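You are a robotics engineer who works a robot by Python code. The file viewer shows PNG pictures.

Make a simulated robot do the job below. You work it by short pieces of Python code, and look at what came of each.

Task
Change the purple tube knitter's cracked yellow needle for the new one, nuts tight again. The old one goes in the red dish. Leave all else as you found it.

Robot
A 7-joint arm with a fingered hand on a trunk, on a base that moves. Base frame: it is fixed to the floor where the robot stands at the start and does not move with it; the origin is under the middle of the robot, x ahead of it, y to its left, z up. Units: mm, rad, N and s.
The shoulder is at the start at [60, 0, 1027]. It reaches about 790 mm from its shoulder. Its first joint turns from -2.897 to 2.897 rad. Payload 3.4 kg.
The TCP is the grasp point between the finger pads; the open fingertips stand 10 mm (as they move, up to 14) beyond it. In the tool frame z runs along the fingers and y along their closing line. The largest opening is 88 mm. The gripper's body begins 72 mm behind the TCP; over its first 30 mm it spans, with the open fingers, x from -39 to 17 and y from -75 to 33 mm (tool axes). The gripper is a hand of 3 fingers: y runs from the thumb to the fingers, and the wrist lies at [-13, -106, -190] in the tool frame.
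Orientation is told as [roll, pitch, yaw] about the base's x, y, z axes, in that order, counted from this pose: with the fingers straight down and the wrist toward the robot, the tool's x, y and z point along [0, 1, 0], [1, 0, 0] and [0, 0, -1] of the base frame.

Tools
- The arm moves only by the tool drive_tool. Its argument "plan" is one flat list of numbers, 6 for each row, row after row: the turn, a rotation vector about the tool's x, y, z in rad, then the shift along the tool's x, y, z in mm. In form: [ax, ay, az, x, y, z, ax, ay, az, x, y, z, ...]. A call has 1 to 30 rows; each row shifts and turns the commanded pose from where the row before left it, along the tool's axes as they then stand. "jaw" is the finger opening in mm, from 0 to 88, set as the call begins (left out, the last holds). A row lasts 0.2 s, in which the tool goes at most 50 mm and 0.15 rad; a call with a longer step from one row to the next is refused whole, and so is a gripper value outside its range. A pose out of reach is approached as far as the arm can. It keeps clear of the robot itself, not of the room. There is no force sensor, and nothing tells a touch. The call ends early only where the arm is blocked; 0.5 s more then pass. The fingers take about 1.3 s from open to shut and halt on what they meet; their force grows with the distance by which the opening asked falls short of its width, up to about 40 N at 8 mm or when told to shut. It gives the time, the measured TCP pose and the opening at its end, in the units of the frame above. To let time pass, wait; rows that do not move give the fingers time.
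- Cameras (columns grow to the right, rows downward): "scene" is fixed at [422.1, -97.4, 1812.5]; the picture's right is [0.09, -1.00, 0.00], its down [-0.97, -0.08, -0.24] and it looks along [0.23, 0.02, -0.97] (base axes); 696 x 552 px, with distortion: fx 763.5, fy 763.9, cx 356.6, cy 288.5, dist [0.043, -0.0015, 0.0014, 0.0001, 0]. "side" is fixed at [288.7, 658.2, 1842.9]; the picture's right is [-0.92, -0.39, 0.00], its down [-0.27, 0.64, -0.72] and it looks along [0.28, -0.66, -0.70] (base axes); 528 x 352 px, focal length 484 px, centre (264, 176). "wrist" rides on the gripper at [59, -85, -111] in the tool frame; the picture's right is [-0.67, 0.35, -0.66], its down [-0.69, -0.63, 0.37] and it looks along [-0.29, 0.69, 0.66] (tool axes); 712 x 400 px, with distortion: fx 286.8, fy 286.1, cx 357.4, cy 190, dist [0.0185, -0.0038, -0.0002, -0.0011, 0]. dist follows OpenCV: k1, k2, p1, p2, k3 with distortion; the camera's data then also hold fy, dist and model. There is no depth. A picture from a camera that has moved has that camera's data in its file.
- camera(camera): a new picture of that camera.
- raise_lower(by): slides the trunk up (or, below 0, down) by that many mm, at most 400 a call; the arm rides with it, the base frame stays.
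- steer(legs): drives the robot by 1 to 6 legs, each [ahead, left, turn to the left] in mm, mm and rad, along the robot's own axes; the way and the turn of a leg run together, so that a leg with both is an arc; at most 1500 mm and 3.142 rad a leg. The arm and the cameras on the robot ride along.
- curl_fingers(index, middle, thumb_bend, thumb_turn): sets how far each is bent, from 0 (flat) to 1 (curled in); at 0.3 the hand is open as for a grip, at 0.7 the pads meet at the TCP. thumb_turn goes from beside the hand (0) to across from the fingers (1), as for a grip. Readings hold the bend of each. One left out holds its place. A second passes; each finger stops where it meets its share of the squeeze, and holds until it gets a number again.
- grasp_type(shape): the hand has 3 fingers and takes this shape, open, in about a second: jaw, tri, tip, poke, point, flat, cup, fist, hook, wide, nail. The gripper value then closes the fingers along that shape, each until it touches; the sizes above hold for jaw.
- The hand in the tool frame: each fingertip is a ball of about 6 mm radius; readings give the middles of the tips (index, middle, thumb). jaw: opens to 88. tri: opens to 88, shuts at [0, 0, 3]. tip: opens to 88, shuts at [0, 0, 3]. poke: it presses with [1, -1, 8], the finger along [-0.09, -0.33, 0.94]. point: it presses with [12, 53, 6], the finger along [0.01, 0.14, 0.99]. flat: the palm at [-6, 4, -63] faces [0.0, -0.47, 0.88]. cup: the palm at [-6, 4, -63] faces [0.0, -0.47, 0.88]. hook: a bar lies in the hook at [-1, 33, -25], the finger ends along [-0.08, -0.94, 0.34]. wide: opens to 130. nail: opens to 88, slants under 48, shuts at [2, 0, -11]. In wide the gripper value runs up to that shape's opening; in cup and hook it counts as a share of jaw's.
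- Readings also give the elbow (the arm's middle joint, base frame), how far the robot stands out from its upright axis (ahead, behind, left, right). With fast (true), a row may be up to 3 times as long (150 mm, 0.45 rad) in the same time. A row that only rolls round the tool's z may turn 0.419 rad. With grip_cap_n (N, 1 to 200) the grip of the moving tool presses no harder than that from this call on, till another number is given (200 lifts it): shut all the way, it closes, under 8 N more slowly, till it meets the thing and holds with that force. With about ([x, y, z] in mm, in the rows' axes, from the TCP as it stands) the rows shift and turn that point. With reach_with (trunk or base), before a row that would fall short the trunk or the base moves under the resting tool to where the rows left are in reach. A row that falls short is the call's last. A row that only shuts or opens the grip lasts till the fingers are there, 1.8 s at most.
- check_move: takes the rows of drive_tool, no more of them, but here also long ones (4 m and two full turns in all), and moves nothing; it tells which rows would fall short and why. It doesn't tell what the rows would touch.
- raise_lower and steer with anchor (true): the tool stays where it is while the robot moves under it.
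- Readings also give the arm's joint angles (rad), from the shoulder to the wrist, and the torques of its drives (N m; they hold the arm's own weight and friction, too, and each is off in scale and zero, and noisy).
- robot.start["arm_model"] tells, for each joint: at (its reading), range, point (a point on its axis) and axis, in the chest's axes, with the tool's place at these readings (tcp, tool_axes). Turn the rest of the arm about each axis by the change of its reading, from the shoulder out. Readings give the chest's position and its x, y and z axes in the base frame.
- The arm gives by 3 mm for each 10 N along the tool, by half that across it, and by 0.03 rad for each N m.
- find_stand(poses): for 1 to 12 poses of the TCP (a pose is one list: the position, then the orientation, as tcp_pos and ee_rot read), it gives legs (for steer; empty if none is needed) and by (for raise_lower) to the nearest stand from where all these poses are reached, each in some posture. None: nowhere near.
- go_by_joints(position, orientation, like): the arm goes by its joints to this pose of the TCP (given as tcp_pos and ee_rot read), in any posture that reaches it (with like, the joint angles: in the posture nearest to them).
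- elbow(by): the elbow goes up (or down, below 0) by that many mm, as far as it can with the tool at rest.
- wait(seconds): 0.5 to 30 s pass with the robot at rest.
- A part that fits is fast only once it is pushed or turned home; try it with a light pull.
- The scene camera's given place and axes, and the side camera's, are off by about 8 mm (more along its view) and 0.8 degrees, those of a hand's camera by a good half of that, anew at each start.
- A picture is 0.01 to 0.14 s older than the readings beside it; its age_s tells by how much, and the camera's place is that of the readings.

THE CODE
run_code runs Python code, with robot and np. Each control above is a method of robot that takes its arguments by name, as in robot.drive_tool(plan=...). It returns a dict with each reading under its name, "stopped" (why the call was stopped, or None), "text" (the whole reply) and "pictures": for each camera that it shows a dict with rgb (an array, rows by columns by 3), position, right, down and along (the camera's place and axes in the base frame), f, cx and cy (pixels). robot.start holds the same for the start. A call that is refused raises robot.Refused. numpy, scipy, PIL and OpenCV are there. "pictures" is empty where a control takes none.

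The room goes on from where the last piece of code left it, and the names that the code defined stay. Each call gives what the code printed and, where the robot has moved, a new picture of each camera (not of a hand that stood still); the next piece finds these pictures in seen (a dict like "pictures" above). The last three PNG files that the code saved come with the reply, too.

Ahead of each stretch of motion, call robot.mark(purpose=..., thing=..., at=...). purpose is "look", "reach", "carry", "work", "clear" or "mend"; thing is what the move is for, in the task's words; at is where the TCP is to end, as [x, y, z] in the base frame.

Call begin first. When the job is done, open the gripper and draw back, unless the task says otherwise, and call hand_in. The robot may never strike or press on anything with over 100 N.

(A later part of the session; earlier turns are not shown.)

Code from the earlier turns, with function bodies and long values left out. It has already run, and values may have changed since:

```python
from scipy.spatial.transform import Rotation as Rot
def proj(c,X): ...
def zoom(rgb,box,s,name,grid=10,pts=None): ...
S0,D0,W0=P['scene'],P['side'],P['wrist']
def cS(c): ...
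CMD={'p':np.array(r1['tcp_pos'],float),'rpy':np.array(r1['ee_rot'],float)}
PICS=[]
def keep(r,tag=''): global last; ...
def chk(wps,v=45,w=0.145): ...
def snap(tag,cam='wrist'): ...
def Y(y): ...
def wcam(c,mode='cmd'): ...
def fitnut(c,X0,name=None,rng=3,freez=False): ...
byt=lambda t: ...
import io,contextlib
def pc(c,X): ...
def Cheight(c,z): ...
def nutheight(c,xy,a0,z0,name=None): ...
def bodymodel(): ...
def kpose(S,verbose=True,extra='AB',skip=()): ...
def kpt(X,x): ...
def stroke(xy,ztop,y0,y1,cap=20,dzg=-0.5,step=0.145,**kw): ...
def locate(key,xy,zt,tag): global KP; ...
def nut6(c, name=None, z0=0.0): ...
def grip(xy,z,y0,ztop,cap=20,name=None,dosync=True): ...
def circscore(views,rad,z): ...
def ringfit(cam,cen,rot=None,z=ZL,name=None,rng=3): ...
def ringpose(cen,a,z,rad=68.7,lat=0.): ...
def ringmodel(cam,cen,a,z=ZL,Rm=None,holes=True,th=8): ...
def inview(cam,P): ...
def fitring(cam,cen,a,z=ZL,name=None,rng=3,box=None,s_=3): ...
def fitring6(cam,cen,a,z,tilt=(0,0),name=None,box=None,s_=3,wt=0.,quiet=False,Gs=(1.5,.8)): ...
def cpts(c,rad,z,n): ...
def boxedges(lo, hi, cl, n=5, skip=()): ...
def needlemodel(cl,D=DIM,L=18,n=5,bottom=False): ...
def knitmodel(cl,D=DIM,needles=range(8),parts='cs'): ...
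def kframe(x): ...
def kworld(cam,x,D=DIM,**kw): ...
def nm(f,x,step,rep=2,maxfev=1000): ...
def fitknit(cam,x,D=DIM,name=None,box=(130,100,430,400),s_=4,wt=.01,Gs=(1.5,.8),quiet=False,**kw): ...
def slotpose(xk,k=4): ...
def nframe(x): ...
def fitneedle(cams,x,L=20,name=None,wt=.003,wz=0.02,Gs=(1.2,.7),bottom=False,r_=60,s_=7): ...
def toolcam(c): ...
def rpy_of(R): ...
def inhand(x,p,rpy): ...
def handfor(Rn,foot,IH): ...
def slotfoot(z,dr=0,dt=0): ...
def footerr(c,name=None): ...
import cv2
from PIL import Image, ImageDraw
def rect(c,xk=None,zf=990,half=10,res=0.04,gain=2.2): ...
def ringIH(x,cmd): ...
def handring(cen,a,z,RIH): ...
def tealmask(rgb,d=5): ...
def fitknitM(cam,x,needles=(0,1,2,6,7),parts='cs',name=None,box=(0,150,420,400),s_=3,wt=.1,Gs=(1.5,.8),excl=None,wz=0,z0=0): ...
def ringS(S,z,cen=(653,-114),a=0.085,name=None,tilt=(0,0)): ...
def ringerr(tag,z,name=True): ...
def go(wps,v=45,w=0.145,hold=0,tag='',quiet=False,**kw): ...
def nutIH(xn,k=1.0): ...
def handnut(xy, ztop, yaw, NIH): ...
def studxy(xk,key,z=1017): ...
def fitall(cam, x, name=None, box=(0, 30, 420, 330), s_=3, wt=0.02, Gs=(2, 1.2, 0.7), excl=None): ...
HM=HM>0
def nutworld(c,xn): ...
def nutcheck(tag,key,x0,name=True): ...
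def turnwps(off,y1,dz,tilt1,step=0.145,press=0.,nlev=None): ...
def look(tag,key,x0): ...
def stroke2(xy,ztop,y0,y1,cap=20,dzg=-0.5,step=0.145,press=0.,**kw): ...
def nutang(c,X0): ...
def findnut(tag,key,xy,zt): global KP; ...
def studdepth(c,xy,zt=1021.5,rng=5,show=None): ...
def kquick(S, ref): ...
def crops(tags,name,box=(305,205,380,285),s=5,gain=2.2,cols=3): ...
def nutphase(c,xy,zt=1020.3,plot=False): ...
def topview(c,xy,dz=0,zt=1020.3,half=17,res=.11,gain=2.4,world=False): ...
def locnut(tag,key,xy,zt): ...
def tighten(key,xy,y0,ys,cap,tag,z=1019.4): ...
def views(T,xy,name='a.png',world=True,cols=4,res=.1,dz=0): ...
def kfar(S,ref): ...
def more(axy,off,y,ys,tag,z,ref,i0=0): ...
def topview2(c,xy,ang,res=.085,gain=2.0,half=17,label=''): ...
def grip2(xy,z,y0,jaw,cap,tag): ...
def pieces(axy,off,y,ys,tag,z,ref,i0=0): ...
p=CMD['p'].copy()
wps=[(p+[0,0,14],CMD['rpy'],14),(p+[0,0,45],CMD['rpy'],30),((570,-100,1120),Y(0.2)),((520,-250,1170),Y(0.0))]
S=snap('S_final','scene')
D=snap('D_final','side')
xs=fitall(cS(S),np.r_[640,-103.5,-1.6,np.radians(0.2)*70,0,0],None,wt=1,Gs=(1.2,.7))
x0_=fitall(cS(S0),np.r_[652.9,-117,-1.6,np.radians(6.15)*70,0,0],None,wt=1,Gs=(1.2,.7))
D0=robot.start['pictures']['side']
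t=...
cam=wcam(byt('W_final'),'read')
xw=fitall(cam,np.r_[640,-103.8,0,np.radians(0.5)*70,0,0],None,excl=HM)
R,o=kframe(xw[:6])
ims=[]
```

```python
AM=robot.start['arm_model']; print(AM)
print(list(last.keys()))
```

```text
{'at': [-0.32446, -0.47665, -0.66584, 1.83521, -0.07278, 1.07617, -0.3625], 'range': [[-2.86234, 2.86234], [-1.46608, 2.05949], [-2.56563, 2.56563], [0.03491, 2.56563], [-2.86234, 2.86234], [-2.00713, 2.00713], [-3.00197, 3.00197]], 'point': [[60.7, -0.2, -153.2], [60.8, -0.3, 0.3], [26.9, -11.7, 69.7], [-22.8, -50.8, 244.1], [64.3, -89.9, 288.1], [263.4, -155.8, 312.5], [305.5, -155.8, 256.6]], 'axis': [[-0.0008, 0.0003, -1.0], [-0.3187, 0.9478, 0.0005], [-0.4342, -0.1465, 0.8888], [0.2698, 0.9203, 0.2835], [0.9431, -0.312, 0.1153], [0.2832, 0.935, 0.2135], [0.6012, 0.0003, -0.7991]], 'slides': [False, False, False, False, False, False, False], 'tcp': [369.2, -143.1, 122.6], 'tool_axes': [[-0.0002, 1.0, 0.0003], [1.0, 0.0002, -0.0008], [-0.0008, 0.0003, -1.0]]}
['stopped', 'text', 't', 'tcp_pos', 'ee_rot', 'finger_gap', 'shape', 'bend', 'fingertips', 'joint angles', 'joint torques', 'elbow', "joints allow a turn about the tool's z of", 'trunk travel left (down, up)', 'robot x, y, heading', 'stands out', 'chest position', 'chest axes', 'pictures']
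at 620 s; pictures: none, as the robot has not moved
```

```python
q0=np.array(AM['at']); P0_=np.array(AM['point'])/1000; A0_=np.array(AM['axis']); T0_=np.array(AM['tcp'])/1000
def fk(q):
    R=np.eye(3); t=np.zeros(3); ax=[];pt=[];Rs_=[]
    for i in range(7):
        a=R@A0_[i]; p=R@P0_[i]+t; Ri=Rot.from_rotvec(a*(q[i]-q0[i])).as_matrix()
        R=Ri@R; t=Ri@(t-p)+p; ax.append(a);pt.append(p);Rs_.append(R)
    return np.array(ax),np.array(pt),Rs_,R@T0_+t
def regress(q):
    ax,pt,Rs_,tcp=fk(q); g=np.array([0,0,9.81]); Yq=np.zeros((7,28))
    for l in range(7):
        for j in range(l+1):
            Yq[j,4*l]=ax[j]@np.cross(pt[l]-pt[j],g)
            for k in range(3): Yq[j,4*l+1+k]=ax[j]@np.cross(Rs_[l][:,k],g)
    return Yq
import re
free=[p for p in PICS if p['cam']=='wrist' and re.search(r'(_l\d|low\d*$|above|over|_up\d*$|_off|_way|_high|_tray|_near|_out|_open|_final|_done|_short|_dish|_mid$|parked)',p['tag']) and 'joint torques' in p['read']]
print(len(free))
Q=np.array([p['read']['joint angles'] for p in free]); TQ=np.array([p['read']['joint torques'] for p in free]); YY=np.array([regress(q) for q in Q])
CO=[];SD=[]
for j in range(7):
    X_=np.c_[YY[:,j,:],np.ones(len(Q))]; w=np.ones(len(Q))
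    for it in range(4):
        co=np.linalg.solve((X_*w[:,None]).T@X_+1e-3*np.eye(29),(X_*w[:,None]).T@TQ[:,j]); rs=TQ[:,j]-X_@co; s=1.48*np.median(abs(rs)); w=(abs(rs)<2.8*s)*1.
    CO.append(co);SD.append(s)
SD=np.array(SD); print('sd',SD.round(3))
def wrench(rd):
    q=rd['joint angles']; Yq=regress(q); res=np.array(rd['joint torques'])-np.array([np.r_[Yq[j],1]@CO[j] for j in range(7)])
    ax,pt,Rs_,tcp=fk(q); J=np.c_[np.cross(ax,tcp+[0,0,-.003]-pt),ax]   # torque = J @ wrench exerted by the hand
    W=1/(SD*1.2); prior=np.diag([0,0,0,1/.05,1/.05,0])
    A=np.vstack([J*W[:,None],prior]); b=np.r_[res*W,np.zeros(6)]
    x=np.linalg.lstsq(A,b,rcond=None)[0]; sd=np.sqrt(np.diag(np.linalg.inv(A.T@A))); return x,sd
for t in ['A2_s-1.21','A2_s-1.85']+['A2_f%d'%i for i in range(11)]+['A2_h0','A2_h1','A2_h2','B2_t4','Bf_g','Bf_0','Bf_1','Bf_2','Bg_g','Bg_0','Bh_g','Bh_0','Bh_1','C2_t4','Cf_g']+['Cf_%d'%i for i in range(5)]+['Cg_g','Cg_0','Ch_g','Ch_0','Ch_1']:
    x,sd=wrench(byt(t)['read']); print('%-10s F %s  Mz %.2f +-%.2f'%(t,x[:3].round(1),x[5],sd[5]))
```

```text
93
sd [0.431 0.364 0.2   0.438 0.039 0.079 0.043]
A2_s-1.21  F [ 0.8  1.2 -0.5]  Mz -0.07 +-0.07
A2_s-1.85  F [0.3 2.3 2.1]  Mz -0.07 +-0.07
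A2_f0      F [ 0.3 -3.2  0.7]  Mz -0.04 +-0.07
A2_f1      F [ 0.3 -2.6  3. ]  Mz -0.05 +-0.07
A2_f2      F [ 0.8 -2.7 -0.6]  Mz -0.13 +-0.07
A2_f3      F [-1.1 -0.9 -0.1]  Mz -0.13 +-0.07
A2_f4      F [-3.2 -1.3 -1.2]  Mz -0.15 +-0.07
A2_f5      F [-2.5 -2.7 -0.9]  Mz -0.20 +-0.07
A2_f6      F [-5.  -1.   0.1]  Mz -0.21 +-0.07
A2_f7      F [-5.4 -2.1 -1.2]  Mz -0.26 +-0.07
A2_f8      F [-5.5 -0.4 -0.7]  Mz -0.27 +-0.07
A2_f9      F [-6.1  1.6 -1.6]  Mz -0.30 +-0.07
A2_f10     F [-5.   0.7  0.4]  Mz -0.28 +-0.07
A2_h0      F [-0.5 -2.4  1. ]  Mz -0.22 +-0.07
A2_h1      F [ 0.7 -1.2  1.5]  Mz -0.28 +-0.07
A2_h2      F [-0.5 -2.8  2.3]  Mz -0.47 +-0.07
B2_t4      F [-2.4  0.2 -0.4]  Mz -0.08 +-0.06
Bf_g       F [ 1.3 -0.2  0.4]  Mz 0.01 +-0.06
Bf_0       F [-0.5 -1.  -0.8]  Mz -0.14 +-0.06
Bf_1       F [ 1.9 -1.3  0.1]  Mz -0.19 +-0.06
Bf_2       F [ 4.5 -5.7  2.5]  Mz -0.30 +-0.07
Bg_g       F [0.1 0.6 1. ]  Mz 0.06 +-0.06
Bg_0       F [ 1.5 -1.8  3.3]  Mz -0.13 +-0.07
Bh_g       F [0.3 1.2 0.7]  Mz 0.07 +-0.07
Bh_0       F [ 0.7 -4.6  2.6]  Mz -0.25 +-0.07
Bh_1       F [ 3.4 -6.5  2.5]  Mz -0.40 +-0.07
C2_t4      F [ 3.4 -0.4  0.1]  Mz -0.12 +-0.06
Cf_g       F [-0.7 -2.4  1.4]  Mz 0.01 +-0.07
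Cf_0       F [-2.8  0.5  2.8]  Mz -0.03 +-0.06
Cf_1       F [-2.5  2.1  3.6]  Mz 0.00 +-0.06
Cf_2       F [-1.8  2.   3.1]  Mz -0.09 +-0.06
Cf_3       F [-2.4  2.6  2.7]  Mz -0.10 +-0.06
Cf_4       F [-2.5  4.2  0.9]  Mz -0.14 +-0.06
Cg_g       F [2.4 2.3 1.5]  Mz 0.03 +-0.06
Cg_0       F [-0.1 -0.4  2.1]  Mz -0.15 +-0.06
Ch_g       F [2.1 0.2 1.6]  Mz 0.02 +-0.07
Ch_0       F [ 3.7 -1.4 -0.4]  Mz -0.22 +-0.06
Ch_1       F [ 2.7 -0.8  1.1]  Mz -0.34 +-0.06
at 620 s; pictures: none, as the robot has not moved
```

Request:
hand_in()

```text
Handed in.
```

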